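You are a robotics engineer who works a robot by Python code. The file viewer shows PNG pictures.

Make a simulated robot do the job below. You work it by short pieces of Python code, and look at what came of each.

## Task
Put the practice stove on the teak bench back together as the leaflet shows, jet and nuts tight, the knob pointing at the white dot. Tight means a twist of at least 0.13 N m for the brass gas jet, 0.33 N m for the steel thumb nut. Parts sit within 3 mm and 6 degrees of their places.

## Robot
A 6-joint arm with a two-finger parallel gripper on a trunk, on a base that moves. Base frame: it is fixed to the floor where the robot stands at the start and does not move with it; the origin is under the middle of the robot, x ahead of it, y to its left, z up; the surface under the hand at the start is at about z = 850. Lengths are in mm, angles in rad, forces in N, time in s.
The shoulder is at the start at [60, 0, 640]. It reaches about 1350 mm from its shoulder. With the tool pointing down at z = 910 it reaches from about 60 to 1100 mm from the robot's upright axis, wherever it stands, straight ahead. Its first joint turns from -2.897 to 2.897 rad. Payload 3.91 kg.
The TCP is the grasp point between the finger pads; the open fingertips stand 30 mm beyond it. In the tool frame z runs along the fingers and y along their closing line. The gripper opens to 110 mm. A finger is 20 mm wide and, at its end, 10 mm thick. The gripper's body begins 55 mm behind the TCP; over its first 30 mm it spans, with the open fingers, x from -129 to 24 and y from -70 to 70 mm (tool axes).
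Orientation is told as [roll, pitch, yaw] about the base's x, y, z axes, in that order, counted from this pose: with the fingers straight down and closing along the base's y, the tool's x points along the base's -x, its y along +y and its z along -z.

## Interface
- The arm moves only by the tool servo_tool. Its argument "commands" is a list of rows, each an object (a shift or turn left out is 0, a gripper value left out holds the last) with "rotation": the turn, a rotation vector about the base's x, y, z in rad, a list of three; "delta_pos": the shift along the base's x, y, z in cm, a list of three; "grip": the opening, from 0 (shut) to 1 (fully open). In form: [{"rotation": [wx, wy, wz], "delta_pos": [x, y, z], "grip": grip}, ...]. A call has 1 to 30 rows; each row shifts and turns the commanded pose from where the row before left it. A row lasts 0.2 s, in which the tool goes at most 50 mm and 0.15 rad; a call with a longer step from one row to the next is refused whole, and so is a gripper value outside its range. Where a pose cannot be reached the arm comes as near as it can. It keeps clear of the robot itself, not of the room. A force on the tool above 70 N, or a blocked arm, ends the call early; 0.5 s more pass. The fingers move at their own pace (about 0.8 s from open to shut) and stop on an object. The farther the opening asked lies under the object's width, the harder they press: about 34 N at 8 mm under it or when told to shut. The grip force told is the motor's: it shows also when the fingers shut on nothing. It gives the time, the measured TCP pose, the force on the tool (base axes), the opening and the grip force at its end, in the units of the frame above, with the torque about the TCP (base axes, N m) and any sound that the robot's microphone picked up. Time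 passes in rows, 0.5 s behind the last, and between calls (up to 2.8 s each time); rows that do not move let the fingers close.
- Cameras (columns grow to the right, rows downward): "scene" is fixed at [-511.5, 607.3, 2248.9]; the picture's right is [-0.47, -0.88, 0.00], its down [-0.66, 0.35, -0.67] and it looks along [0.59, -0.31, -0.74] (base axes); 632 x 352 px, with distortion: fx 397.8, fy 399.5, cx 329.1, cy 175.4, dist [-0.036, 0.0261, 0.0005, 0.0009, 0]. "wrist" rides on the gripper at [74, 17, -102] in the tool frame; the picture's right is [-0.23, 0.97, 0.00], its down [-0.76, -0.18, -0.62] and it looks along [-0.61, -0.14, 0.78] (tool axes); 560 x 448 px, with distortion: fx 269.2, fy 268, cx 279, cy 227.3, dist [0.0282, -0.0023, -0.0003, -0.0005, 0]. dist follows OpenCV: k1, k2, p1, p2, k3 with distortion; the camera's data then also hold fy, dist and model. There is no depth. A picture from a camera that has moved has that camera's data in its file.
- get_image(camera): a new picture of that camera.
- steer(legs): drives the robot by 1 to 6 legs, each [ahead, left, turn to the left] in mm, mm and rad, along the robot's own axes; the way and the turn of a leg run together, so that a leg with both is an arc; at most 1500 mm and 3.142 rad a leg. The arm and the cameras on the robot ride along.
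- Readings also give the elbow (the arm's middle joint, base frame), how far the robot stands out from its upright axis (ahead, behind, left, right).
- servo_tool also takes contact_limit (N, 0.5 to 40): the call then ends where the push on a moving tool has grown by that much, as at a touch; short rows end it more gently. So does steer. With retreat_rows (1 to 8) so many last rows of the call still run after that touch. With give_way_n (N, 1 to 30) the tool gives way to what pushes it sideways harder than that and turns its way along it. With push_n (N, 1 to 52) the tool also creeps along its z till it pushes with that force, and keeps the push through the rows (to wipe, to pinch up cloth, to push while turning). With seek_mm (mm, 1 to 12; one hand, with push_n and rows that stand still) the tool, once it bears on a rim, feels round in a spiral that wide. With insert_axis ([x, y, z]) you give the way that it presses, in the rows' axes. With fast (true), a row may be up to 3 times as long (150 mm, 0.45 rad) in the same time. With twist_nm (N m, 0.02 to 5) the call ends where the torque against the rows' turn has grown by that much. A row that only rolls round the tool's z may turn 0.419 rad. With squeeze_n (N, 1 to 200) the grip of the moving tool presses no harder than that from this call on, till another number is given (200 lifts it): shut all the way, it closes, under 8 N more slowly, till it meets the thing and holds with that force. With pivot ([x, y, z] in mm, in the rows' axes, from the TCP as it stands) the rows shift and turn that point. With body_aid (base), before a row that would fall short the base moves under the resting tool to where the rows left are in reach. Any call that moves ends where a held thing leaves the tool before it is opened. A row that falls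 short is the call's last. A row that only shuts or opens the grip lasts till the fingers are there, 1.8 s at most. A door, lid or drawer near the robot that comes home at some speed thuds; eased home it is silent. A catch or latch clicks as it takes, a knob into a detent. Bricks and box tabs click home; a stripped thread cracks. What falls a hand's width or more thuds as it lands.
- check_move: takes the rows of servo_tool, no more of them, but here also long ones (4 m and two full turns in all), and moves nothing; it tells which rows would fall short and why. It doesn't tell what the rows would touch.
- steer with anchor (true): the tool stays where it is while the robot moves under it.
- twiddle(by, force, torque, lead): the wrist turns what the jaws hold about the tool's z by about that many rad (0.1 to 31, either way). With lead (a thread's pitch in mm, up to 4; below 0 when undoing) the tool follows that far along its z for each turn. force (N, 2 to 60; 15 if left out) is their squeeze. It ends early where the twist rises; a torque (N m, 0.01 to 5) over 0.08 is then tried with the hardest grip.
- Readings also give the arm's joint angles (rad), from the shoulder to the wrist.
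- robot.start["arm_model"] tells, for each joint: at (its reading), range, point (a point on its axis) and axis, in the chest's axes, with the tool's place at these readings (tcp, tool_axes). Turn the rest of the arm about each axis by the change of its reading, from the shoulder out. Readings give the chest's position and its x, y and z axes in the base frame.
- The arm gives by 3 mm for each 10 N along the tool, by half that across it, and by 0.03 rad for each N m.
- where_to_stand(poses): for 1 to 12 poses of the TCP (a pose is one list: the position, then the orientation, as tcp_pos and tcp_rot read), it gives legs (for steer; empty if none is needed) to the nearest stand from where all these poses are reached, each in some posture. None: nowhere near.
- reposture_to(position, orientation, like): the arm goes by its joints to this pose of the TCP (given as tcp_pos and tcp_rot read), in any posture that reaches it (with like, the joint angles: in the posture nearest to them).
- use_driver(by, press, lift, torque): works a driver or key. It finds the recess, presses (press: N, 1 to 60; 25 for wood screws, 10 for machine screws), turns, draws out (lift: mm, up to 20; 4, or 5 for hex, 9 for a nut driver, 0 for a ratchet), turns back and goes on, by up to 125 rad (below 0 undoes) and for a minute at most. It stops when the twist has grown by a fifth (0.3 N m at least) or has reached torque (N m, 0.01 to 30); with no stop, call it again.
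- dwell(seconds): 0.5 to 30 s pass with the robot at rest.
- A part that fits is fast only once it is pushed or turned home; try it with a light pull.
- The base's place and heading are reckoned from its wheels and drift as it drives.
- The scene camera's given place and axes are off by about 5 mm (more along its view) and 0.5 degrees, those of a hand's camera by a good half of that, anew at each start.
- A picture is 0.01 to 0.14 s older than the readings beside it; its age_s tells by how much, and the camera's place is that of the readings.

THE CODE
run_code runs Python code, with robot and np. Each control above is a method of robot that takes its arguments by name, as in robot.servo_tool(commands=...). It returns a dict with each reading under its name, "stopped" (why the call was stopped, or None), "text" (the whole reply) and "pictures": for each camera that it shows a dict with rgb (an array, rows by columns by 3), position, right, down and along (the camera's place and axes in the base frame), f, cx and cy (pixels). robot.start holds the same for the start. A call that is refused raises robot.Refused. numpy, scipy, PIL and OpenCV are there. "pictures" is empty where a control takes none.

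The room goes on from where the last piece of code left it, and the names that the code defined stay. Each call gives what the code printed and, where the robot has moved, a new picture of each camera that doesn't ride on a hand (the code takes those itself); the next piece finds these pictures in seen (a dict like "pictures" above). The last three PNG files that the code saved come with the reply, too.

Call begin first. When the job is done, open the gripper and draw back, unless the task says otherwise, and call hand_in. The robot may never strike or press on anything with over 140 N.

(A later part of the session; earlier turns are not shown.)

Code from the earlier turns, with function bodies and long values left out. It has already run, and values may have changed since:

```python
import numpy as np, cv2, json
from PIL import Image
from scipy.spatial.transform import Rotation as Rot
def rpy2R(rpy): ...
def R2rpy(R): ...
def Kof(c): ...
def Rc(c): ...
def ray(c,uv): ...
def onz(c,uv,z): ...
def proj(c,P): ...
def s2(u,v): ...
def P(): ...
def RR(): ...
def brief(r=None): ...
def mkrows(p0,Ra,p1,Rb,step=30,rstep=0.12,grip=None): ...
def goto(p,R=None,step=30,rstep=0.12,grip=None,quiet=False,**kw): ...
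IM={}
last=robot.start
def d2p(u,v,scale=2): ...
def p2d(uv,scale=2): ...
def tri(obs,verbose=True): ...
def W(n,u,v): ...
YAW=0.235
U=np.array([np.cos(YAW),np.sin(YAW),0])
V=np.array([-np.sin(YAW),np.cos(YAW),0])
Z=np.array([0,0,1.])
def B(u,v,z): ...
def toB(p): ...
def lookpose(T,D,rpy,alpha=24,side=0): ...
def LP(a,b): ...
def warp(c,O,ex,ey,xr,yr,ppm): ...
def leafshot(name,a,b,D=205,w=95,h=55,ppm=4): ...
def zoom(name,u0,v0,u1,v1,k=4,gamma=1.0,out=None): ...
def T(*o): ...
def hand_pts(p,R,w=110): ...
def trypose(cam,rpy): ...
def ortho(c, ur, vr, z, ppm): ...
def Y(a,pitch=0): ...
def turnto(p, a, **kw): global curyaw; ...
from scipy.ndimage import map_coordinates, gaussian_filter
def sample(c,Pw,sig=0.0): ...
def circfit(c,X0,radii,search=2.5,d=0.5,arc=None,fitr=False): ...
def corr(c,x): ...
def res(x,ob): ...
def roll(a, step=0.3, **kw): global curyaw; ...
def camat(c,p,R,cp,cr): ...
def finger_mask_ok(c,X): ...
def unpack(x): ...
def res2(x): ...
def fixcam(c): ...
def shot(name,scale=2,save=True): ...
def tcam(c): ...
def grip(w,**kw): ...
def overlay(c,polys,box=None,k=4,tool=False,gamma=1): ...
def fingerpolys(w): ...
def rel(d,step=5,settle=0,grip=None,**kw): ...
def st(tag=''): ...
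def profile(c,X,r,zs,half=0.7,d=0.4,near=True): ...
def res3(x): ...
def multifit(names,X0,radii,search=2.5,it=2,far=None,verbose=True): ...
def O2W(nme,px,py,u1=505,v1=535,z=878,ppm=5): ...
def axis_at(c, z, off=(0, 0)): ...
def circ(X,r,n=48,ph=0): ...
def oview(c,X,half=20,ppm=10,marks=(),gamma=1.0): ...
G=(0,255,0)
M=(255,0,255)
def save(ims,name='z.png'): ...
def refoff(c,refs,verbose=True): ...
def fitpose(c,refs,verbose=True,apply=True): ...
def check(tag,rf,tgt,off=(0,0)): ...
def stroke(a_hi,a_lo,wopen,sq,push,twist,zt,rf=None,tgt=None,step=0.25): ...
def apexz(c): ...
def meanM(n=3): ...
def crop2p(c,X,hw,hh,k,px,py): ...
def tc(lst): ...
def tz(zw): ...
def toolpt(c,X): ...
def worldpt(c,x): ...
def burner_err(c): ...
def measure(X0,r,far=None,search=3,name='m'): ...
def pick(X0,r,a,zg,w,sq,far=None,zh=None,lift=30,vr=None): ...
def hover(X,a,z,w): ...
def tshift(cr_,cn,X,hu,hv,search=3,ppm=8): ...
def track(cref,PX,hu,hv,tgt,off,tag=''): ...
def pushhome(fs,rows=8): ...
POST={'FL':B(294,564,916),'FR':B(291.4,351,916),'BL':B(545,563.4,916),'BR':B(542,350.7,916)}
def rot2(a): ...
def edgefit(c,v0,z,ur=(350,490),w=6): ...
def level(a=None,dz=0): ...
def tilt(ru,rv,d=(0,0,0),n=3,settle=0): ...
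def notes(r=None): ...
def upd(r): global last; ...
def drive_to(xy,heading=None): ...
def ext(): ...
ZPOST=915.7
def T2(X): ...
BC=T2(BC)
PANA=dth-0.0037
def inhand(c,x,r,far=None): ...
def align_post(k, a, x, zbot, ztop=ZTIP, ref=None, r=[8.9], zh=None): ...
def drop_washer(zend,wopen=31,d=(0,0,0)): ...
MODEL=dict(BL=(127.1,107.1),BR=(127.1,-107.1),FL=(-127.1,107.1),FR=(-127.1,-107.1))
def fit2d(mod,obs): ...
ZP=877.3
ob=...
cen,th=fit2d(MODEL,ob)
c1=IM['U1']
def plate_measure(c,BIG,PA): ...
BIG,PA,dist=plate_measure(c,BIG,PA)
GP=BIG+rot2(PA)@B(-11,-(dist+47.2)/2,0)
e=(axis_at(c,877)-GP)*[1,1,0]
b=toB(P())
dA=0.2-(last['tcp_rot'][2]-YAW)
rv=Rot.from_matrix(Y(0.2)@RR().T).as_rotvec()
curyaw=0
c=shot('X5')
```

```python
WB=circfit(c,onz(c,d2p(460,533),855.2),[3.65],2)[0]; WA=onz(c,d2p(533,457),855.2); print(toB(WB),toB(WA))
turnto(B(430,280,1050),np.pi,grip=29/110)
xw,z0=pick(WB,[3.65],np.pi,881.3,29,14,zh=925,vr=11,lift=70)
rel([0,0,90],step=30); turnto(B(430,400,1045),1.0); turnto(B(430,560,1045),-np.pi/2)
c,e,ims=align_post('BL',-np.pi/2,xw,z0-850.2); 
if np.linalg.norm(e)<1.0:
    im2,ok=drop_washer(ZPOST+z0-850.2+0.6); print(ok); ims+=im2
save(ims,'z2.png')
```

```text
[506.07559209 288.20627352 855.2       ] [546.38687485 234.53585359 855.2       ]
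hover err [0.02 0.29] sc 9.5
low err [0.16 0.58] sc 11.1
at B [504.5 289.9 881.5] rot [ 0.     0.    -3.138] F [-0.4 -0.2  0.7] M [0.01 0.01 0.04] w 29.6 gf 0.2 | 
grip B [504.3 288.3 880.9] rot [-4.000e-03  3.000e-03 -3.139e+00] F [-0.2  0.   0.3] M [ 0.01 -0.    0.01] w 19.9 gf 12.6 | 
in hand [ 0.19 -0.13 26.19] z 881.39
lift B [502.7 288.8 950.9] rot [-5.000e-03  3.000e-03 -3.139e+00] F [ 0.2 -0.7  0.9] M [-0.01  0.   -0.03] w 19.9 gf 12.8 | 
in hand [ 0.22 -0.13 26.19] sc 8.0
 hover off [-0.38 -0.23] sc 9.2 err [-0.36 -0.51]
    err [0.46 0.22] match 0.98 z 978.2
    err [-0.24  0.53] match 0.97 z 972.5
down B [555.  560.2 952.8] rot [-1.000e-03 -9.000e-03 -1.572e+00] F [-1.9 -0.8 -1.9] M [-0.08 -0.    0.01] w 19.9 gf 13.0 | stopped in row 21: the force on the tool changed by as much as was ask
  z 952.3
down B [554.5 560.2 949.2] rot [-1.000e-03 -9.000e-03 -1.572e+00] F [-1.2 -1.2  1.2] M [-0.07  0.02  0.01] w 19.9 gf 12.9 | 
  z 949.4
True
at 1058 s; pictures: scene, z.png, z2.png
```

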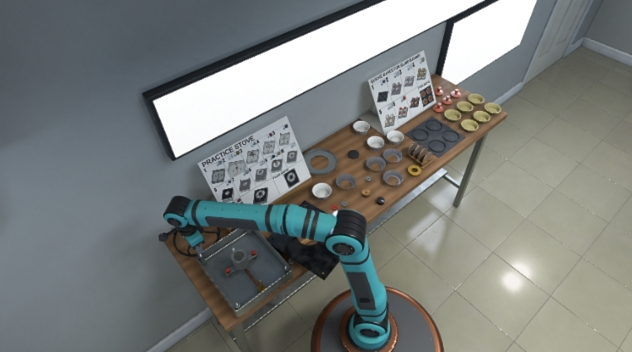

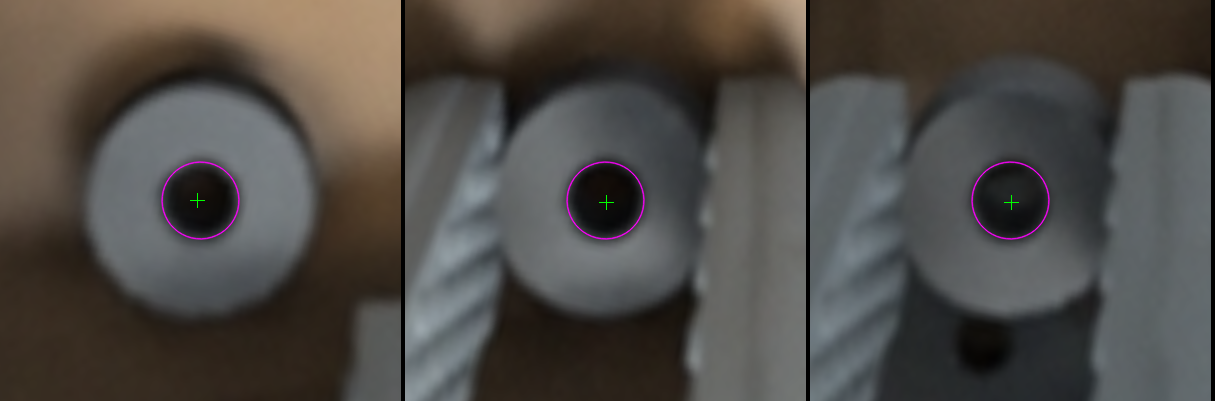

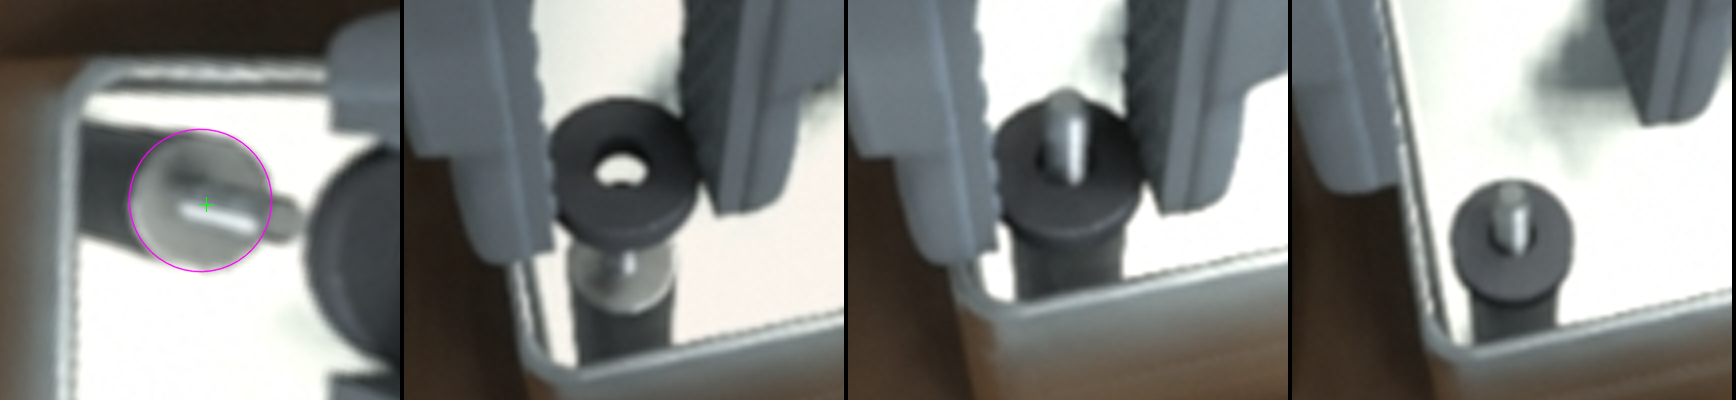

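```python
rel([0,0,50],step=20); turnto(B(430,450,1050),0); turnto(B(430,235,1050),np.pi-0.1,grip=30/110)
RA=Y(np.pi-0.1,0.24); xa=RA[:,0]*[1,1,0]; xa/=np.linalg.norm(xa)
tipc=WA*[1,1,0]+xa*5.5+Z*853.6; PGA=tipc-30*RA[:,2]; print(toB(PGA))
goto(PGA-RA[:,2]*90,RA,step=15,quiet=True); goto(PGA-RA[:,2]*32,RA,step=6,quiet=True,contact_limit=4); rel([0,0,0]); st(); print('ext',ext(),ext()+toB(P())[0])
c,X,sc=measure(WA,[3.65],None,4,'A1'); print(toB(X),sc)
fp=[np.array([PGA+(X-WA)+RA@np.array([x,s*y,30]) for x,y in((-10,15),(10,15),(10,25),(-10,25))]) for s in(-1,1)]
save([overlay(c,[circ(X,11)]+fp,(300,350,820,750),5)])
```

```text
[544.76394466 234.69868976 882.74013925]
 B [535.2 233.9 913.4] rot [-2.000e-03  2.370e-01 -3.243e+00] F [0.4 0.3 0.4] M [-0.04 -0.02 -0.01] w 30.5 gf 0.1 | 
ext 67.27459121872039 602.450289478654
[545.50682901 234.23758507 855.2       ] 8.900296536628556
at 1073 s; pictures: scene, z.png
```

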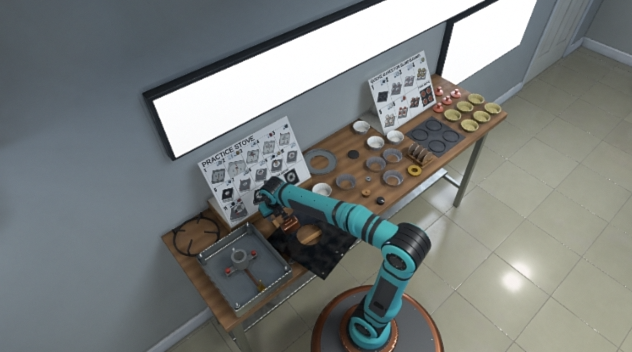

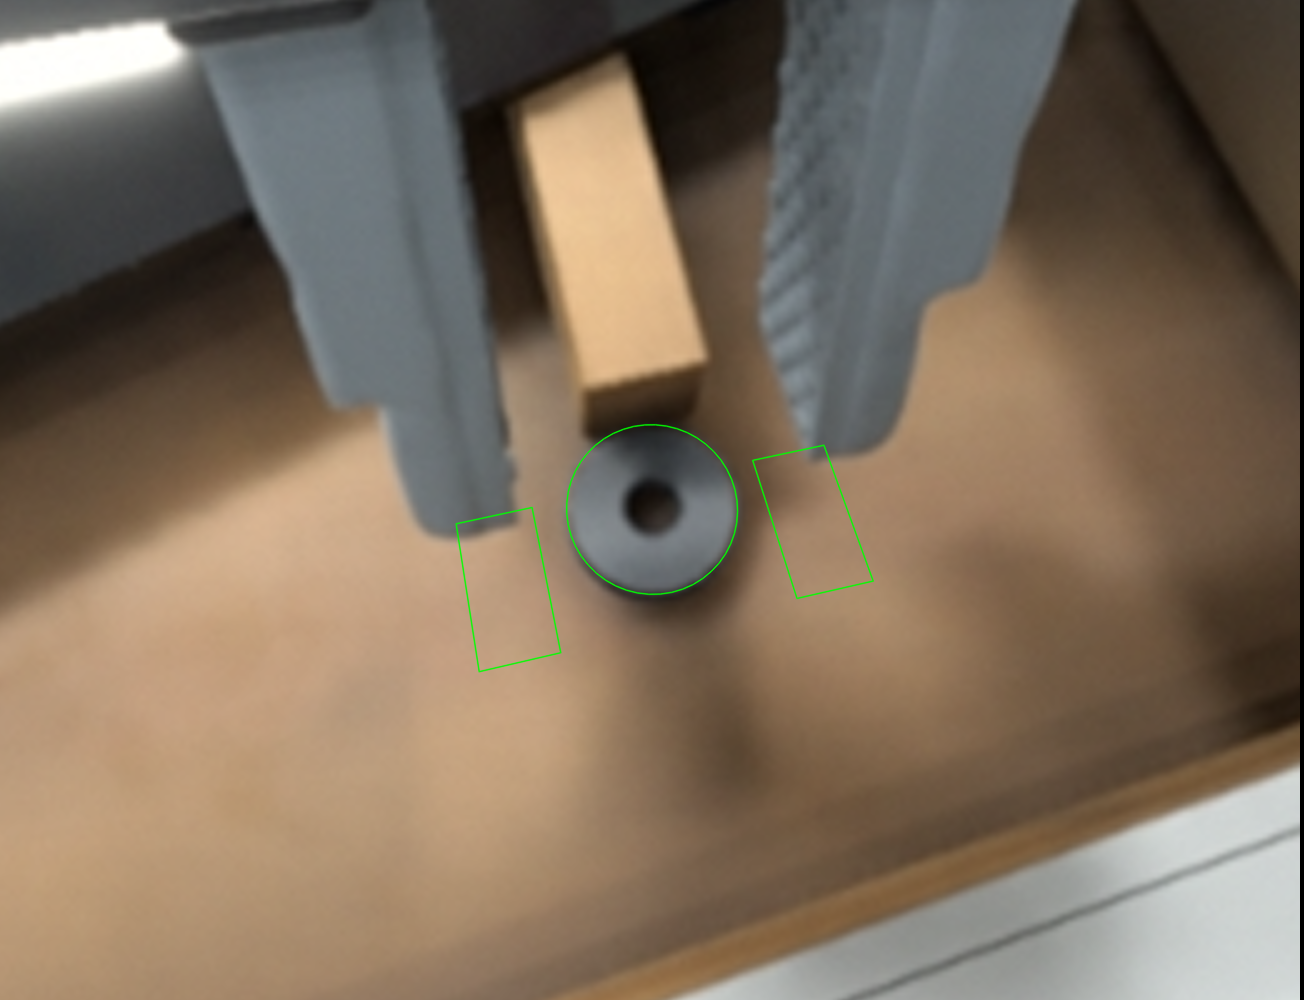

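```python
st('now'); print(toB(X), toB(PGA), toB(WA), curyaw)
c=shot('A2',True)
```

```text
now B [535.2 233.9 913.4] rot [-2.000e-03  2.370e-01 -3.243e+00] F [0.4 0.3 0.4] M [-0.04 -0.02 -0.01] w 30.5 gf 0.1 | 
[545.50682901 234.23758507 855.2       ] [544.76394466 234.69868976 882.74013925] [546.38687485 234.53585359 855.2       ] 3.041592653589793
at 1073 s; pictures: A2.png
```

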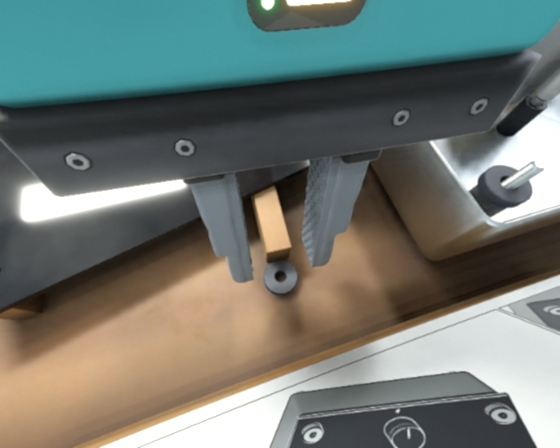

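```python
tg=PGA+(X-WA)
d=tg-P()
rel(d*0.7,step=4,settle=1,contact_limit=4); st('mid')
c,X2,sc=measure(X,[3.65],None,2); print(toB(X2),sc)
tg=PGA+(X2-WA)
rel(tg-P(),step=2,settle=1,contact_limit=4); st('at')
c=shot('A3',2)
```

```text
mid B [541.6 235.8 890.9] rot [-2.000e-03  2.370e-01 -3.243e+00] F [-0.4 -0.1 -0.2] M [ 0.04 -0.01  0.  ] w 30.5 gf 0.3 | 
[545.60735995 235.07014039 855.2       ] 8.374329949092186
at B [543.4 236.3 883.3] rot [-2.000e-03  2.370e-01 -3.243e+00] F [ 0.1 -0.1  0.3] M [-0.04 -0.02 -0.02] w 30.5 gf 0.1 |
at 1076 s; pictures: scene, A3.png
```

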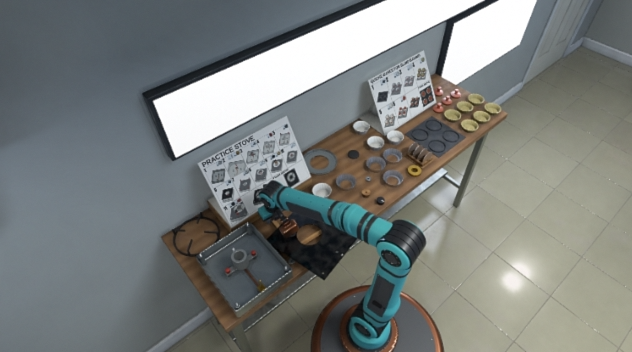

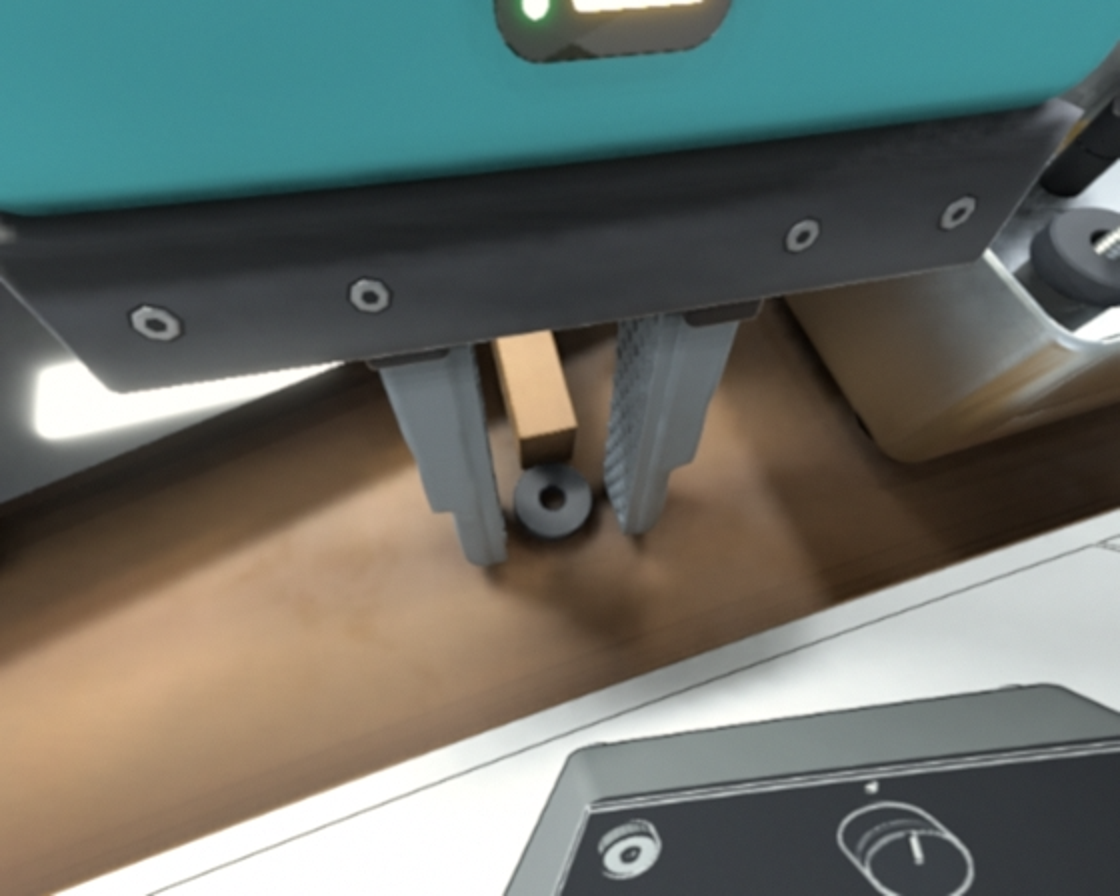

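```python
print(toolpt(c,X2), toB(c['p']))
rel([0,0,-0.8],settle=1,contact_limit=3); st()
grip(0,squeeze_n=14); st('grip')
c,X3,sc=measure(X2,[3.65],None,2.5); xw=toolpt(c,X3); zg_=c['p'][2]; print(xw,sc,zg_)
i1=overlay(c,[],(400,380,720,660),3)
rel(U*1.0+Z*3,step=1.5,settle=1,contact_limit=4); st('up')
rel(Z*12,step=4,settle=1,contact_limit=4); st('up')
c=shot('A4',2)
save([i1])
```

```text
[-4.49217406  0.3817337  27.46272808] [543.55729124 235.62567186 882.94915107]
 B [543.6 235.8 883.1] rot [-2.000e-03  2.370e-01 -3.243e+00] F [ 0.5 -0.3  0.3] M [-0.02 -0.01  0.02] w 30.5 gf 0.0 | 
grip B [543.3 236.2 882.9] rot [-1.000e-03  2.350e-01 -3.243e+00] F [ 0.  -0.8  0.3] M [-0.03  0.01 -0.01] w 21.2 gf 13.6 | 
[-4.48356703  0.04522722 27.08695839] 7.480921483310395 882.5852444405036
up B [544.8 233.9 884.5] rot [-1.000e-03  2.340e-01 -3.246e+00] F [ 0.9 -0.3  0. ] M [-0.03  0.02  0.  ] w 21.2 gf 12.9 | 
up B [543.8 235.  897.2] rot [-1.000e-03  2.340e-01 -3.246e+00] F [-0.1  0.3 -0.4] M [ 0.    0.01 -0.01] w 21.2 gf 13.0 |
at 1080 s; pictures: scene, A4.png, z.png
```

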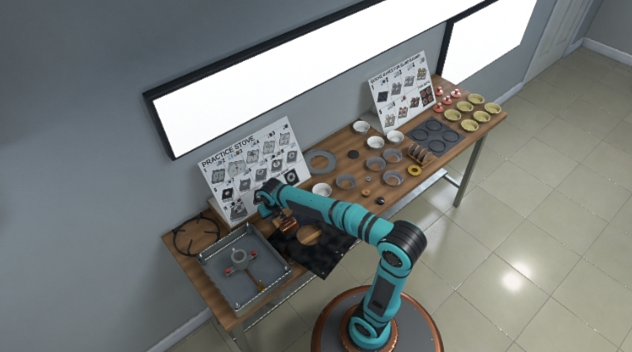

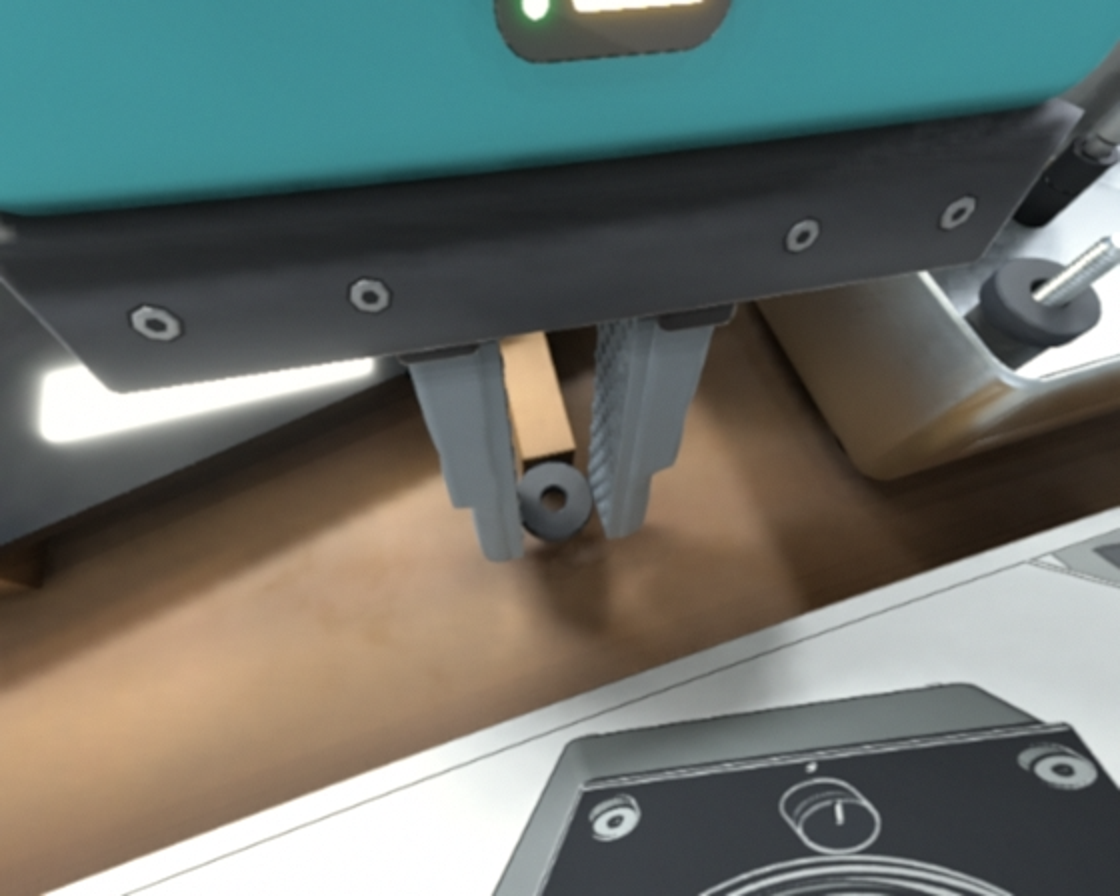

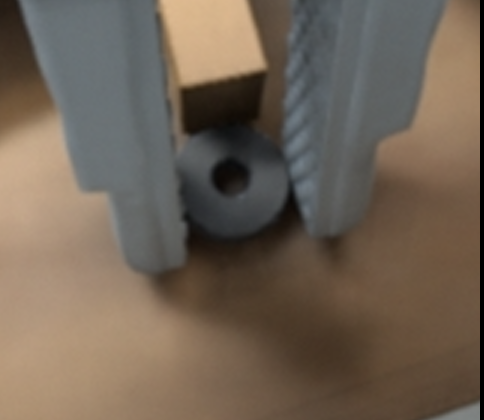

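```python
RA=Y(np.pi-0.1,0.24)
goto(B(530,235,990),RA,step=20,quiet=True)
goto(B(345,-35,990),RA,step=30,quiet=True)
goto(B(345,-35,910),RA,step=20,quiet=True); rel([0,0,0]); st()
c=shot('A5',2)
```

```text
NOTE: ['out of reach, approached as far as the arm can: row 4 (row 4: joint 6 at its end (1 is at the shoulder); short by 10.0 mm and 0.0 rad)']
   NOTE: ['out of reach, approached as far as the arm can: row 1 (row 1: joint 6 at its end (1 is at the shoulder); short by 11.0 mm and 0.017 rad)']
 B [462.7 140.  987.9] rot [ 0.006  0.241 -3.255] F [-0.3  0.2  0.7] M [ 0.   -0.03 -0.03] w 21.2 gf 12.8 |
at 1083 s; pictures: scene, A5.png
```

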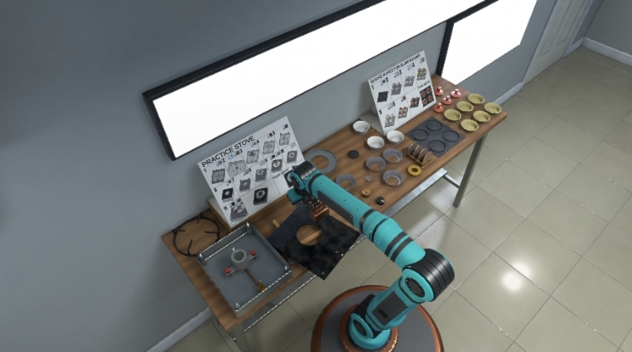

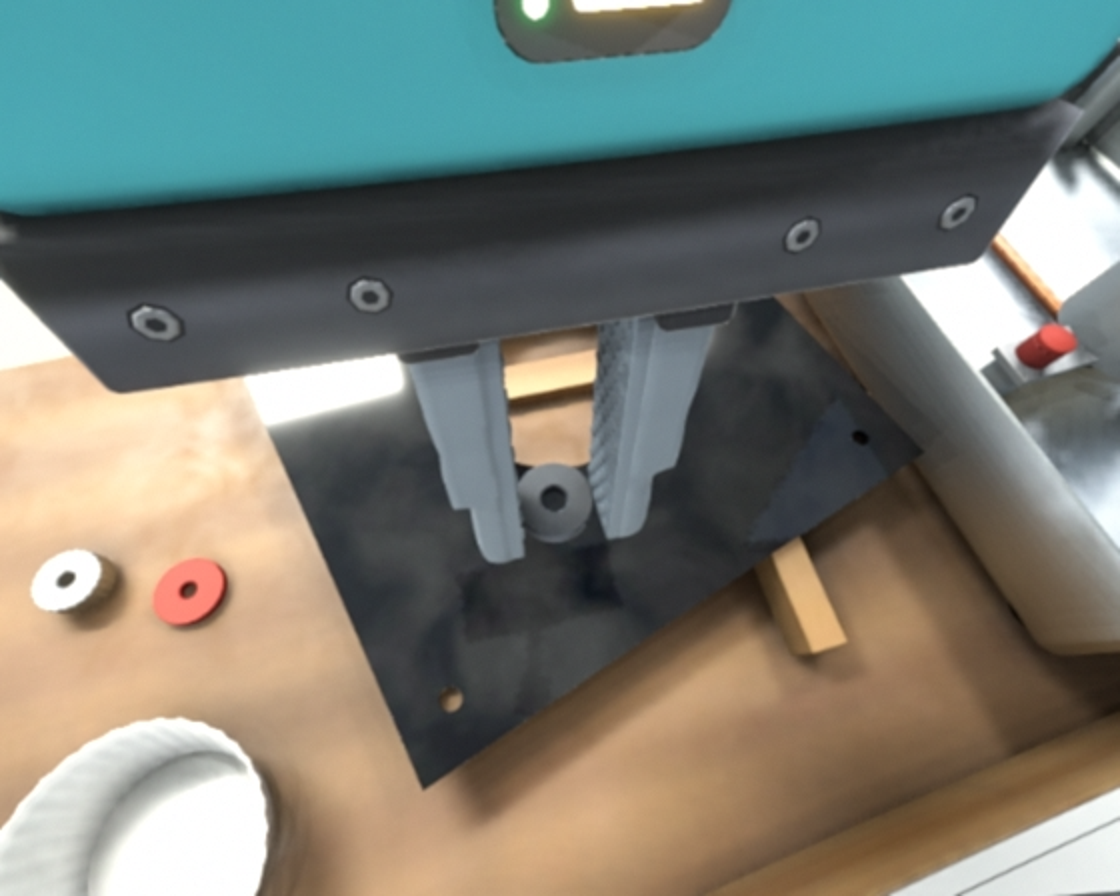

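```python
goto(B(440,110,1000),Y(2.2,0.24),step=30,quiet=True)
goto(B(345,-35,1000),Y(1.57,0.24),step=30,quiet=True); curyaw=1.57
goto(B(345,-35,915),Y(1.57,0.24),step=20,quiet=True); rel([0,0,0]); st()
c=shot('A5',2)
```

```text
B [346.9 -34.1 914.7] rot [-0.005  0.239  1.565] F [ 0.   0.2 -1. ] M [ 0.01  0.02 -0.02] w 21.2 gf 12.9 |
at 1089 s; pictures: scene, A5.png
```

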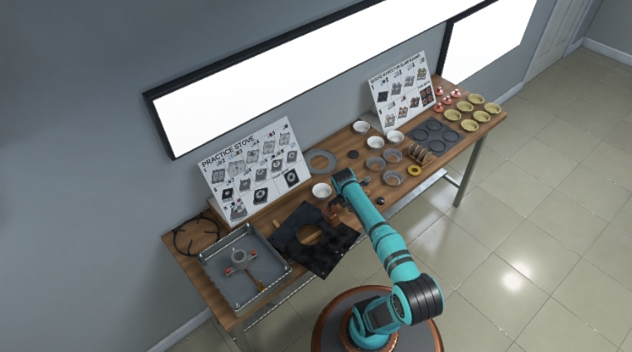

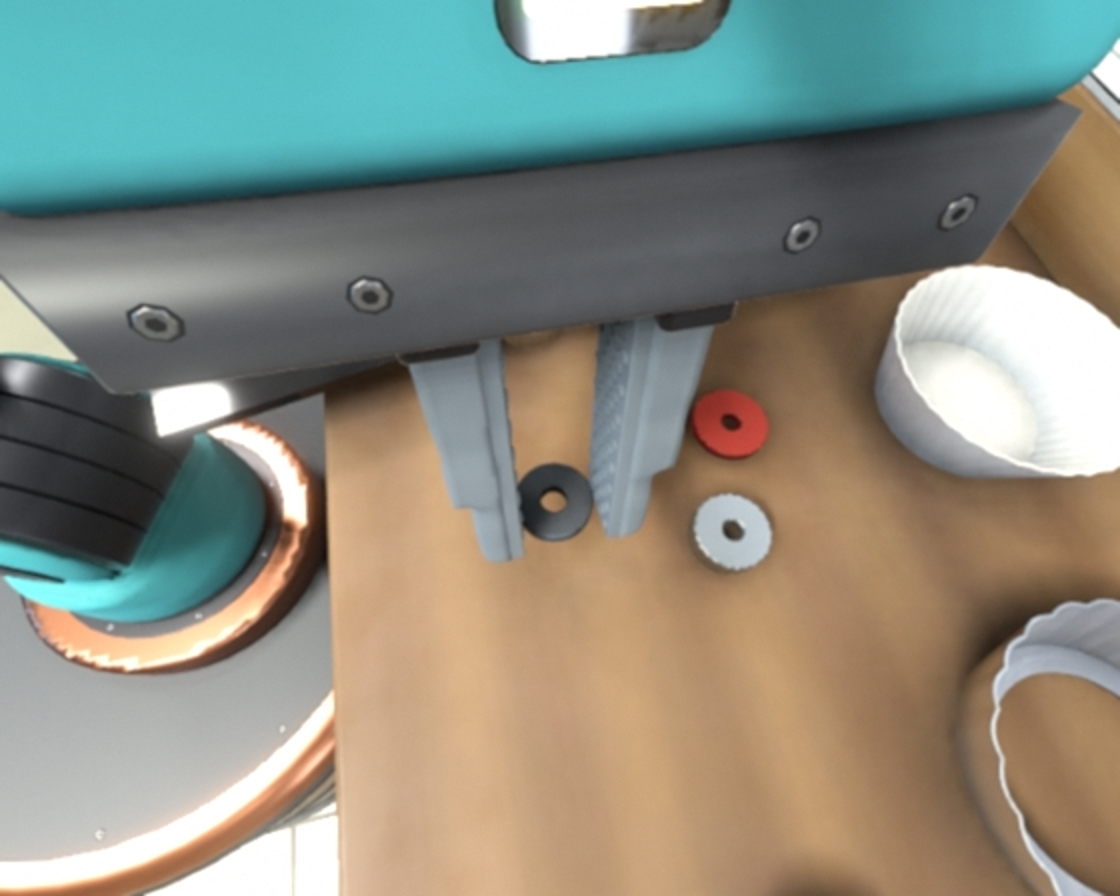

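```python
rel(Z*(888-c['p'][2]),step=6,settle=1,contact_limit=4); c=shot('m',save=False)
rel(Z*(zg_+0.4-c['p'][2]),step=1.5,settle=1,contact_limit=3); st('down'); c=shot('m',save=False); Xw=worldpt(c,xw); print(toB(Xw))
grip(31); rel(Z*25,step=8)
goto(Xw*[1,1,0]+Z*915,Y(1.57),step=20,quiet=True)
Xw[2]=855.2
xw,z0=pick(Xw,[3.65],1.57,881.3,31,14,zh=905,vr=11)
```

```text
down B [345.7 -35.1 884.2] rot [-0.005  0.239  1.567] F [ 0.4 -0.3  0.3] M [ 0.01 -0.01  0.02] w 21.2 gf 12.8 | 
[345.84076403 -36.82713897 856.91409407]
hover err [ 1.31 -0.39] sc 8.8
low err [-0.22 -0.87] sc 8.5
at B [345.1 -36.3 880.5] rot [-2.00e-03 -1.00e-03  1.57e+00] F [ 0.3 -0.4  0.2] M [-0.03 -0.01  0.01] w 30.9 gf 0.0 | 
grip B [345.3 -36.  880.2] rot [1.000e-03 2.000e-03 1.576e+00] F [ 0.4 -0.3  0. ] M [-0.01 -0.02  0.01] w 21.2 gf 13.3 | 
in hand [ 0.23 -0.07 25.64] z 880.84
lift B [345.1 -36.6 910.6] rot [1.000e-03 2.000e-03 1.576e+00] F [ 0.5 -0.2 -0.6] M [0.02 0.01 0.05] w 21.2 gf 13.1 | 
in hand [ 0.35 -0.08 25.64] sc 6.6
at 1100 s; pictures: scene, z.png
```

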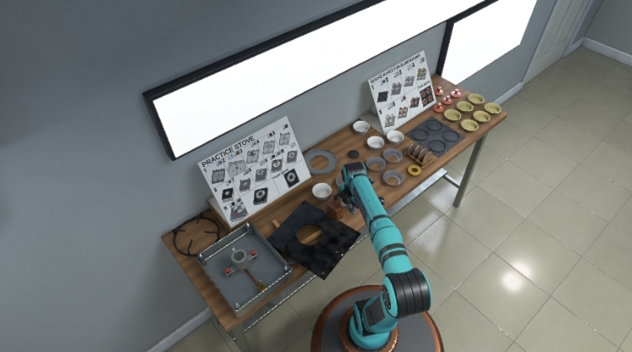

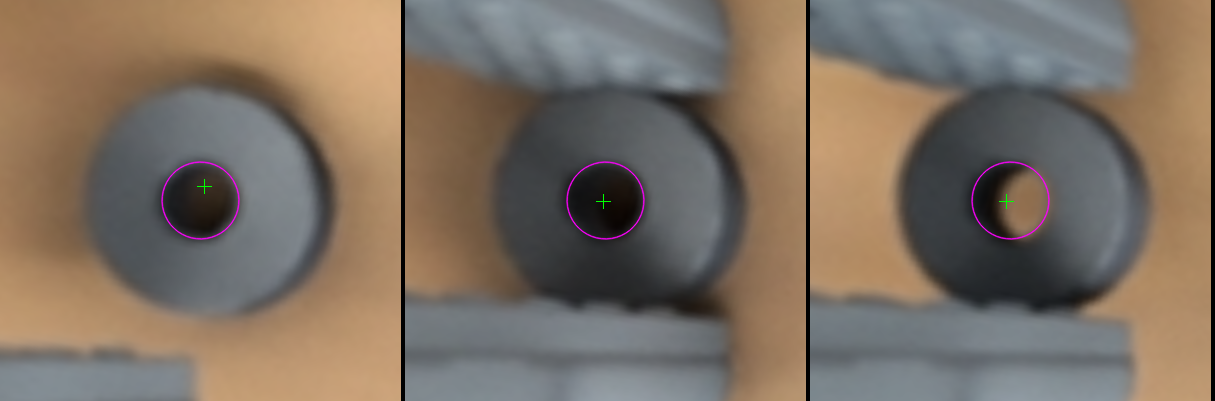

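```python
goto(P()*[1,1,0]+Z*1040,Y(1.57),step=30,quiet=True)
c,e,ims=align_post('FL',-np.pi/2,xw,z0-850.2); st(); save(ims)
```

```text
hover off [0.03 0.69] sc 9.9 err [-0.12 -1.37]
    err [-0.56  0.53] match 0.97 z 978.4
    err [-0.18  0.34] match 0.96 z 971.7
 B [299.6 564.1 972.2] rot [-4.000e-03 -1.000e-03 -1.569e+00] F [0.5 0.3 0. ] M [-0.01  0.    0.01] w 21.2 gf 12.8 |
at 1114 s; pictures: scene, z.png
```

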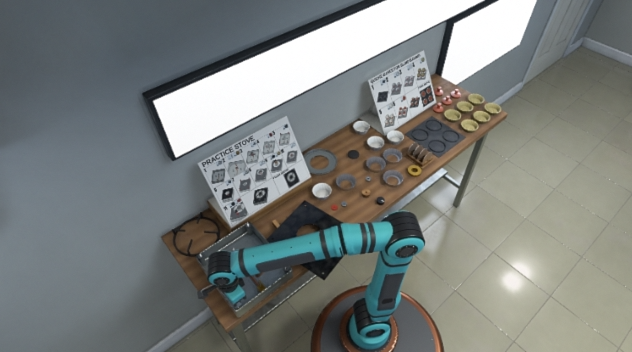

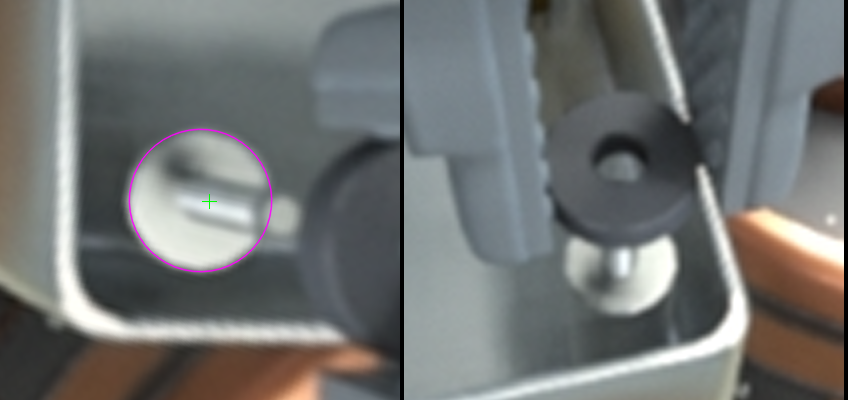

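```python
ims,ok=drop_washer(ZPOST+z0-850.2+0.6); print(ok); save(ims)
```

```text
down B [300.  564.2 946.3] rot [-4.000e-03 -1.000e-03 -1.569e+00] F [-0.2  0.   0. ] M [ 0.04  0.02 -0.02] w 21.2 gf 13.1 | 
  z 946.8
True
at 1121 s; pictures: scene, z.png
```

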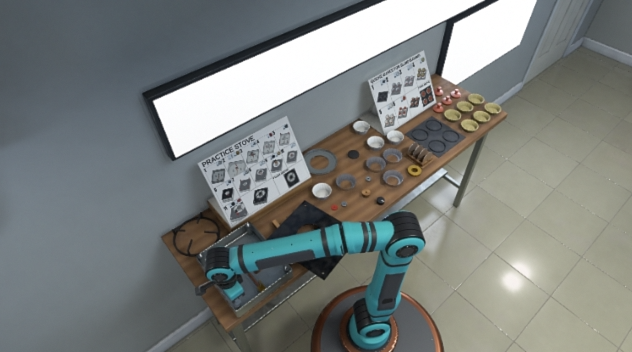

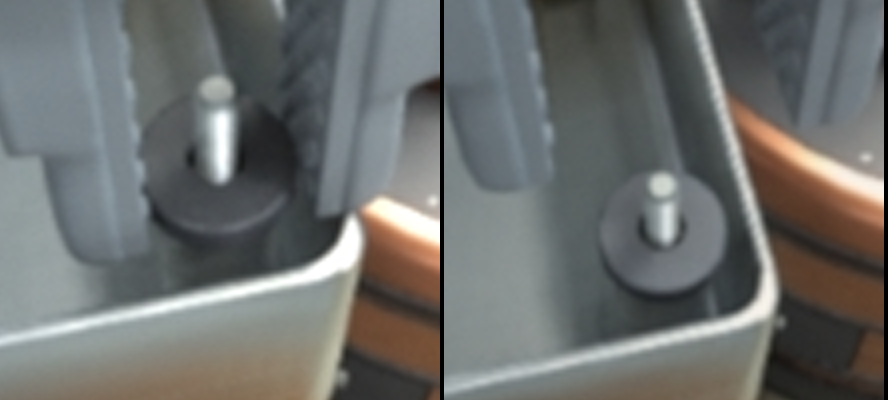

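```python
print(MODEL)
goto(P()*[1,1,0]+Z*1060,Y(-np.pi/2),quiet=True)
turnto(B(400,440,1060),0,grip=1.0); rel([0,0,0]); c=shot('ov1',2)
```

```text
{'BL': (127.1, 107.1), 'BR': (127.1, -107.1), 'FL': (-127.1, 107.1), 'FR': (-127.1, -107.1)}
at 1126 s; pictures: scene, ov1.png
```

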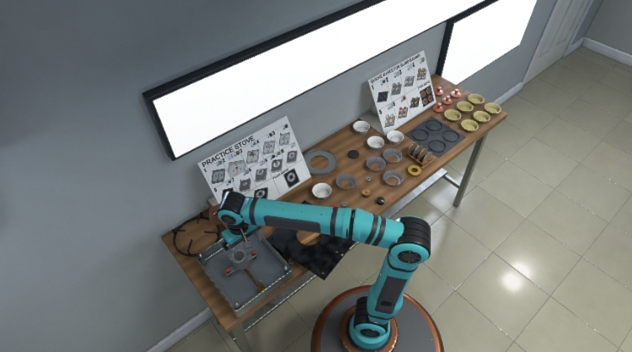

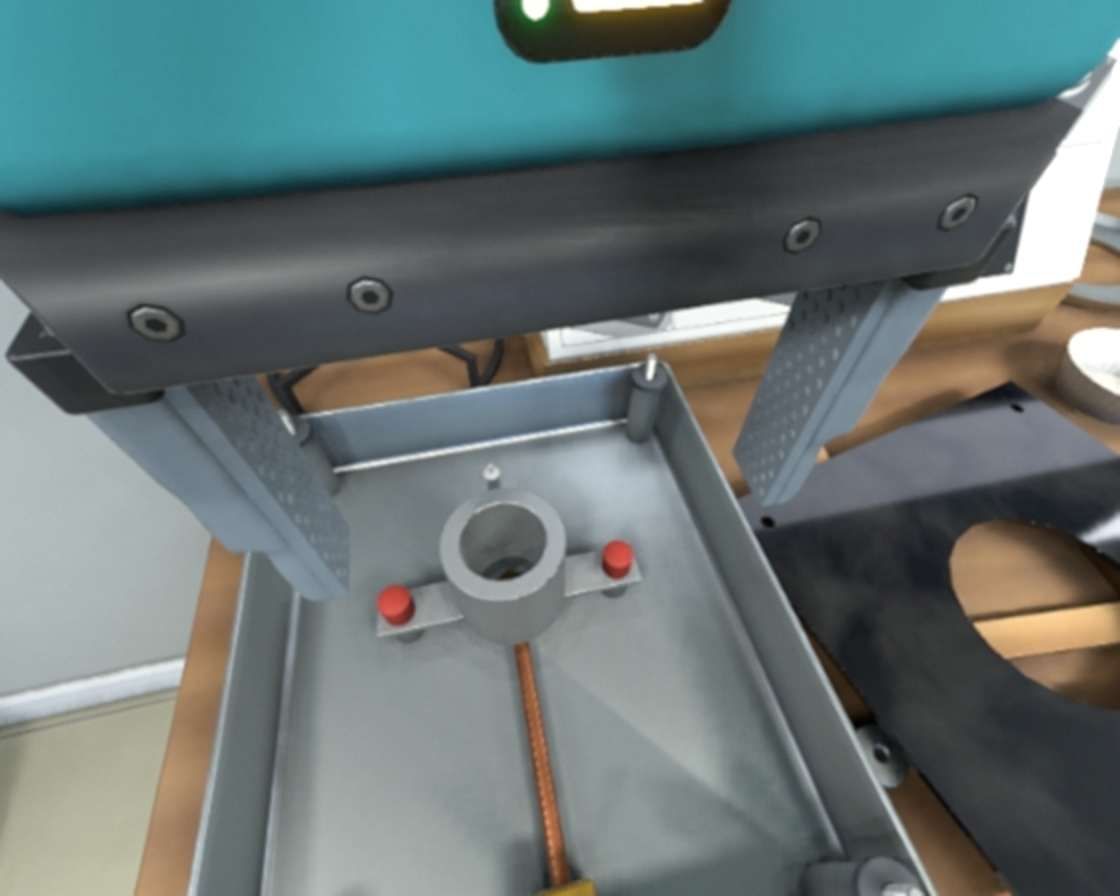

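```python
TP=BC*[1,1,0]+rot2(PANA)@B(-11,-87.1,0)
turnto(TP+Z*1040,PANA,grip=92/110); goto(TP+Z*985,Y(PANA),step=15,quiet=True); rel([0,0,0],settle=1); c=shot('pr1',2); st()
Xb,sc=circfit(c,BC*[1,1,0]+Z*935.5,[20,29],2.5); print(toB(Xb),sc,toB(BC))
save([oview(c,B(450,400,915.7),130,3,marks=[(circ(Xb,29),M),(circ(POST['BR']+Z*5,11),G)])])
```

```text
 B [435.5 367.4 985.5] rot [ 0.004 -0.001 -0.014] F [0.6 0.5 0.4] M [0.01 0.04 0.01] w 92.1 gf 0.1 | 
[447.75204785 454.44947908 935.5       ] 14.220771629644094 [447.31948265 454.75001036 894.5       ]
at 1129 s; pictures: scene, pr1.png, z.png
```

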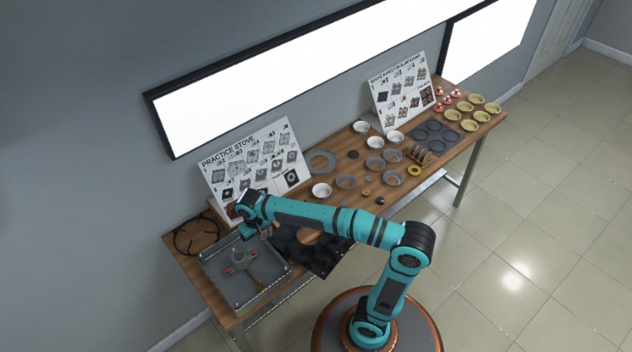

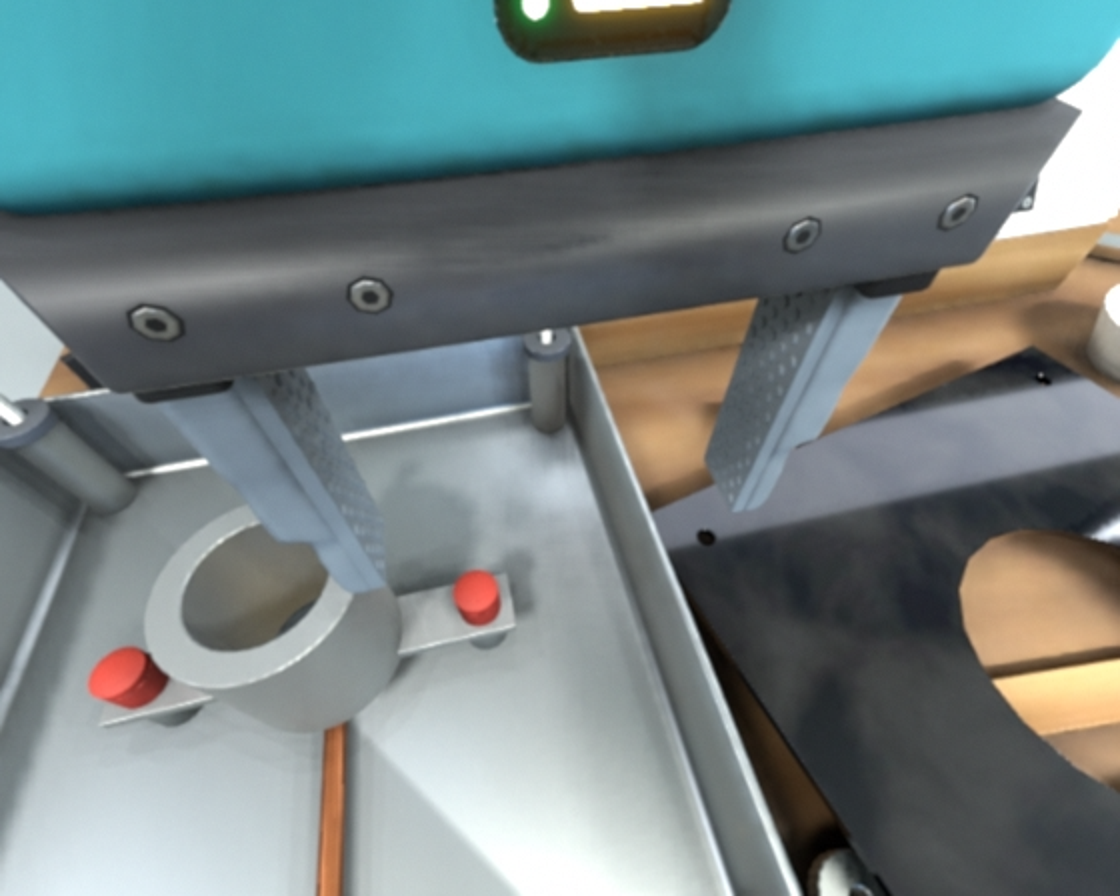

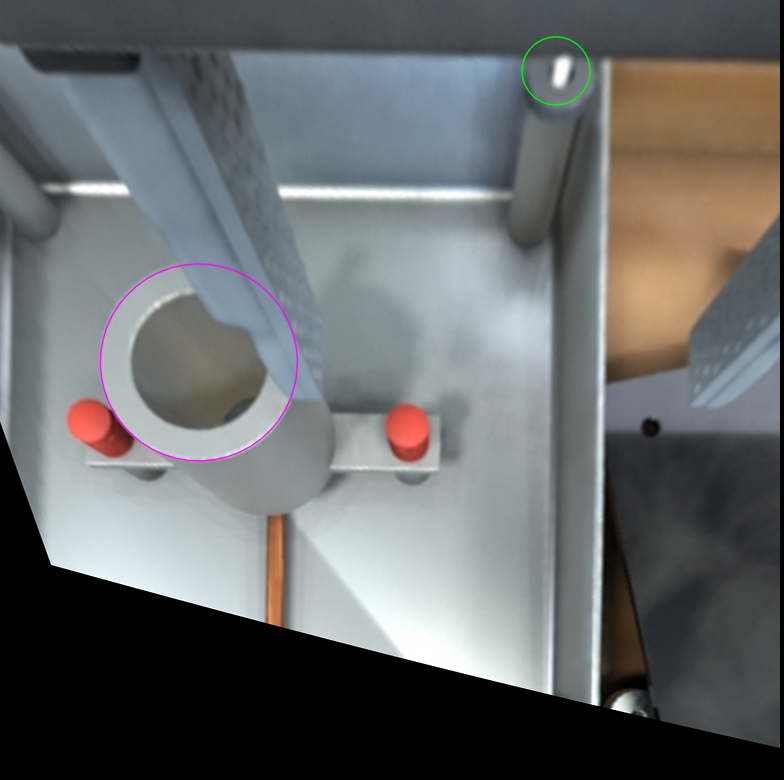

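```python
def linefit(c,v0,z,ur,w=5,sign=1,vmax=280):
    us=np.arange(ur[0],ur[1],2.0); vs=np.arange(-w,w,0.1); out=[]
    for u_ in us:
        vc=v0(u_); Pw=np.array([B(u_,vc+x,z) for x in vs]); uv=proj(c,Pw[len(vs)//2])
        if not(3<uv[0]<556 and 3<uv[1]<vmax): continue
        I=sample(c,Pw).sum(-1); g=sign*np.gradient(gaussian_filter(I,3)); k=np.argmax(g); out.append((u_,vc+vs[k],g[k]))
    out=np.array(out); ok=out[:,2]>0.4*np.median(out[:,2])
    for _ in range(3):
        pf=np.polyfit(out[ok,0],out[ok,1],1); res_=out[:,1]-np.polyval(pf,out[:,0]); ok=ok&(np.abs(res_)<max(0.2,2.5*np.median(np.abs(res_[ok]))))
    return pf,ok.sum(),res_[ok].std()
def rim(c):
    pf,n_,sd=linefit(c,lambda u:328-0.0127*(u-447),915.7,(345,550),4,1); print('rim ang %.4f v@447 %.2f n %d sd %.2f'%(pf[0],np.polyval(pf,447),n_,sd)); return pf
rim(IM['pr1'])
goto(TP+Z*955+V*-12,Y(PANA),step=10,quiet=True,grip=1.0,contact_limit=4); rel([0,0,0],settle=1); c=shot('pr2',save=False); st(); rim(c)
Xb2,sc=circfit(c,BC*[1,1,0]+Z*935.5,[20,29],2.5,arc=(YAW+1.2,YAW+4.5)); print(toB(Xb2),sc)
goto(TP+Z*1030,Y(PANA),step=20,quiet=True)
turnto(B(370,165,1030),0.2,grip=1.0); rel([0,0,0],settle=1); c=shot('pl1',2)
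save([oview(c,B(380,167,877.3),180,2.5,gamma=0.7)])
```

```text
rim ang -0.0164 v@447 328.68 n 96 sd 0.14
t 1130.4 pos [339.3, 453.8, 966.9] rot [0.005, -0.003, 0.227] F [0.1, 0.7, 0.3] M [0.08, 0.03, -0.02] w 109.9 gf 0.2 stop stopped in row 4: the force on the tool changed by as much as was asked; the commanded pose now lies on the row's line, as far along as the tool got {}
 B [435.5 362.3 966.9] rot [ 0.003 -0.003 -0.008] F [ 0.2  1.  -0.8] M [ 0.06 -0.06 -0.01] w 109.9 gf 0.7 | 
rim ang -0.0175 v@447 330.68 n 90 sd 0.14
[449.0667511  456.65216765 935.5       ] 18.290322743671055
at 1135 s; pictures: scene, pl1.png, z.png
```

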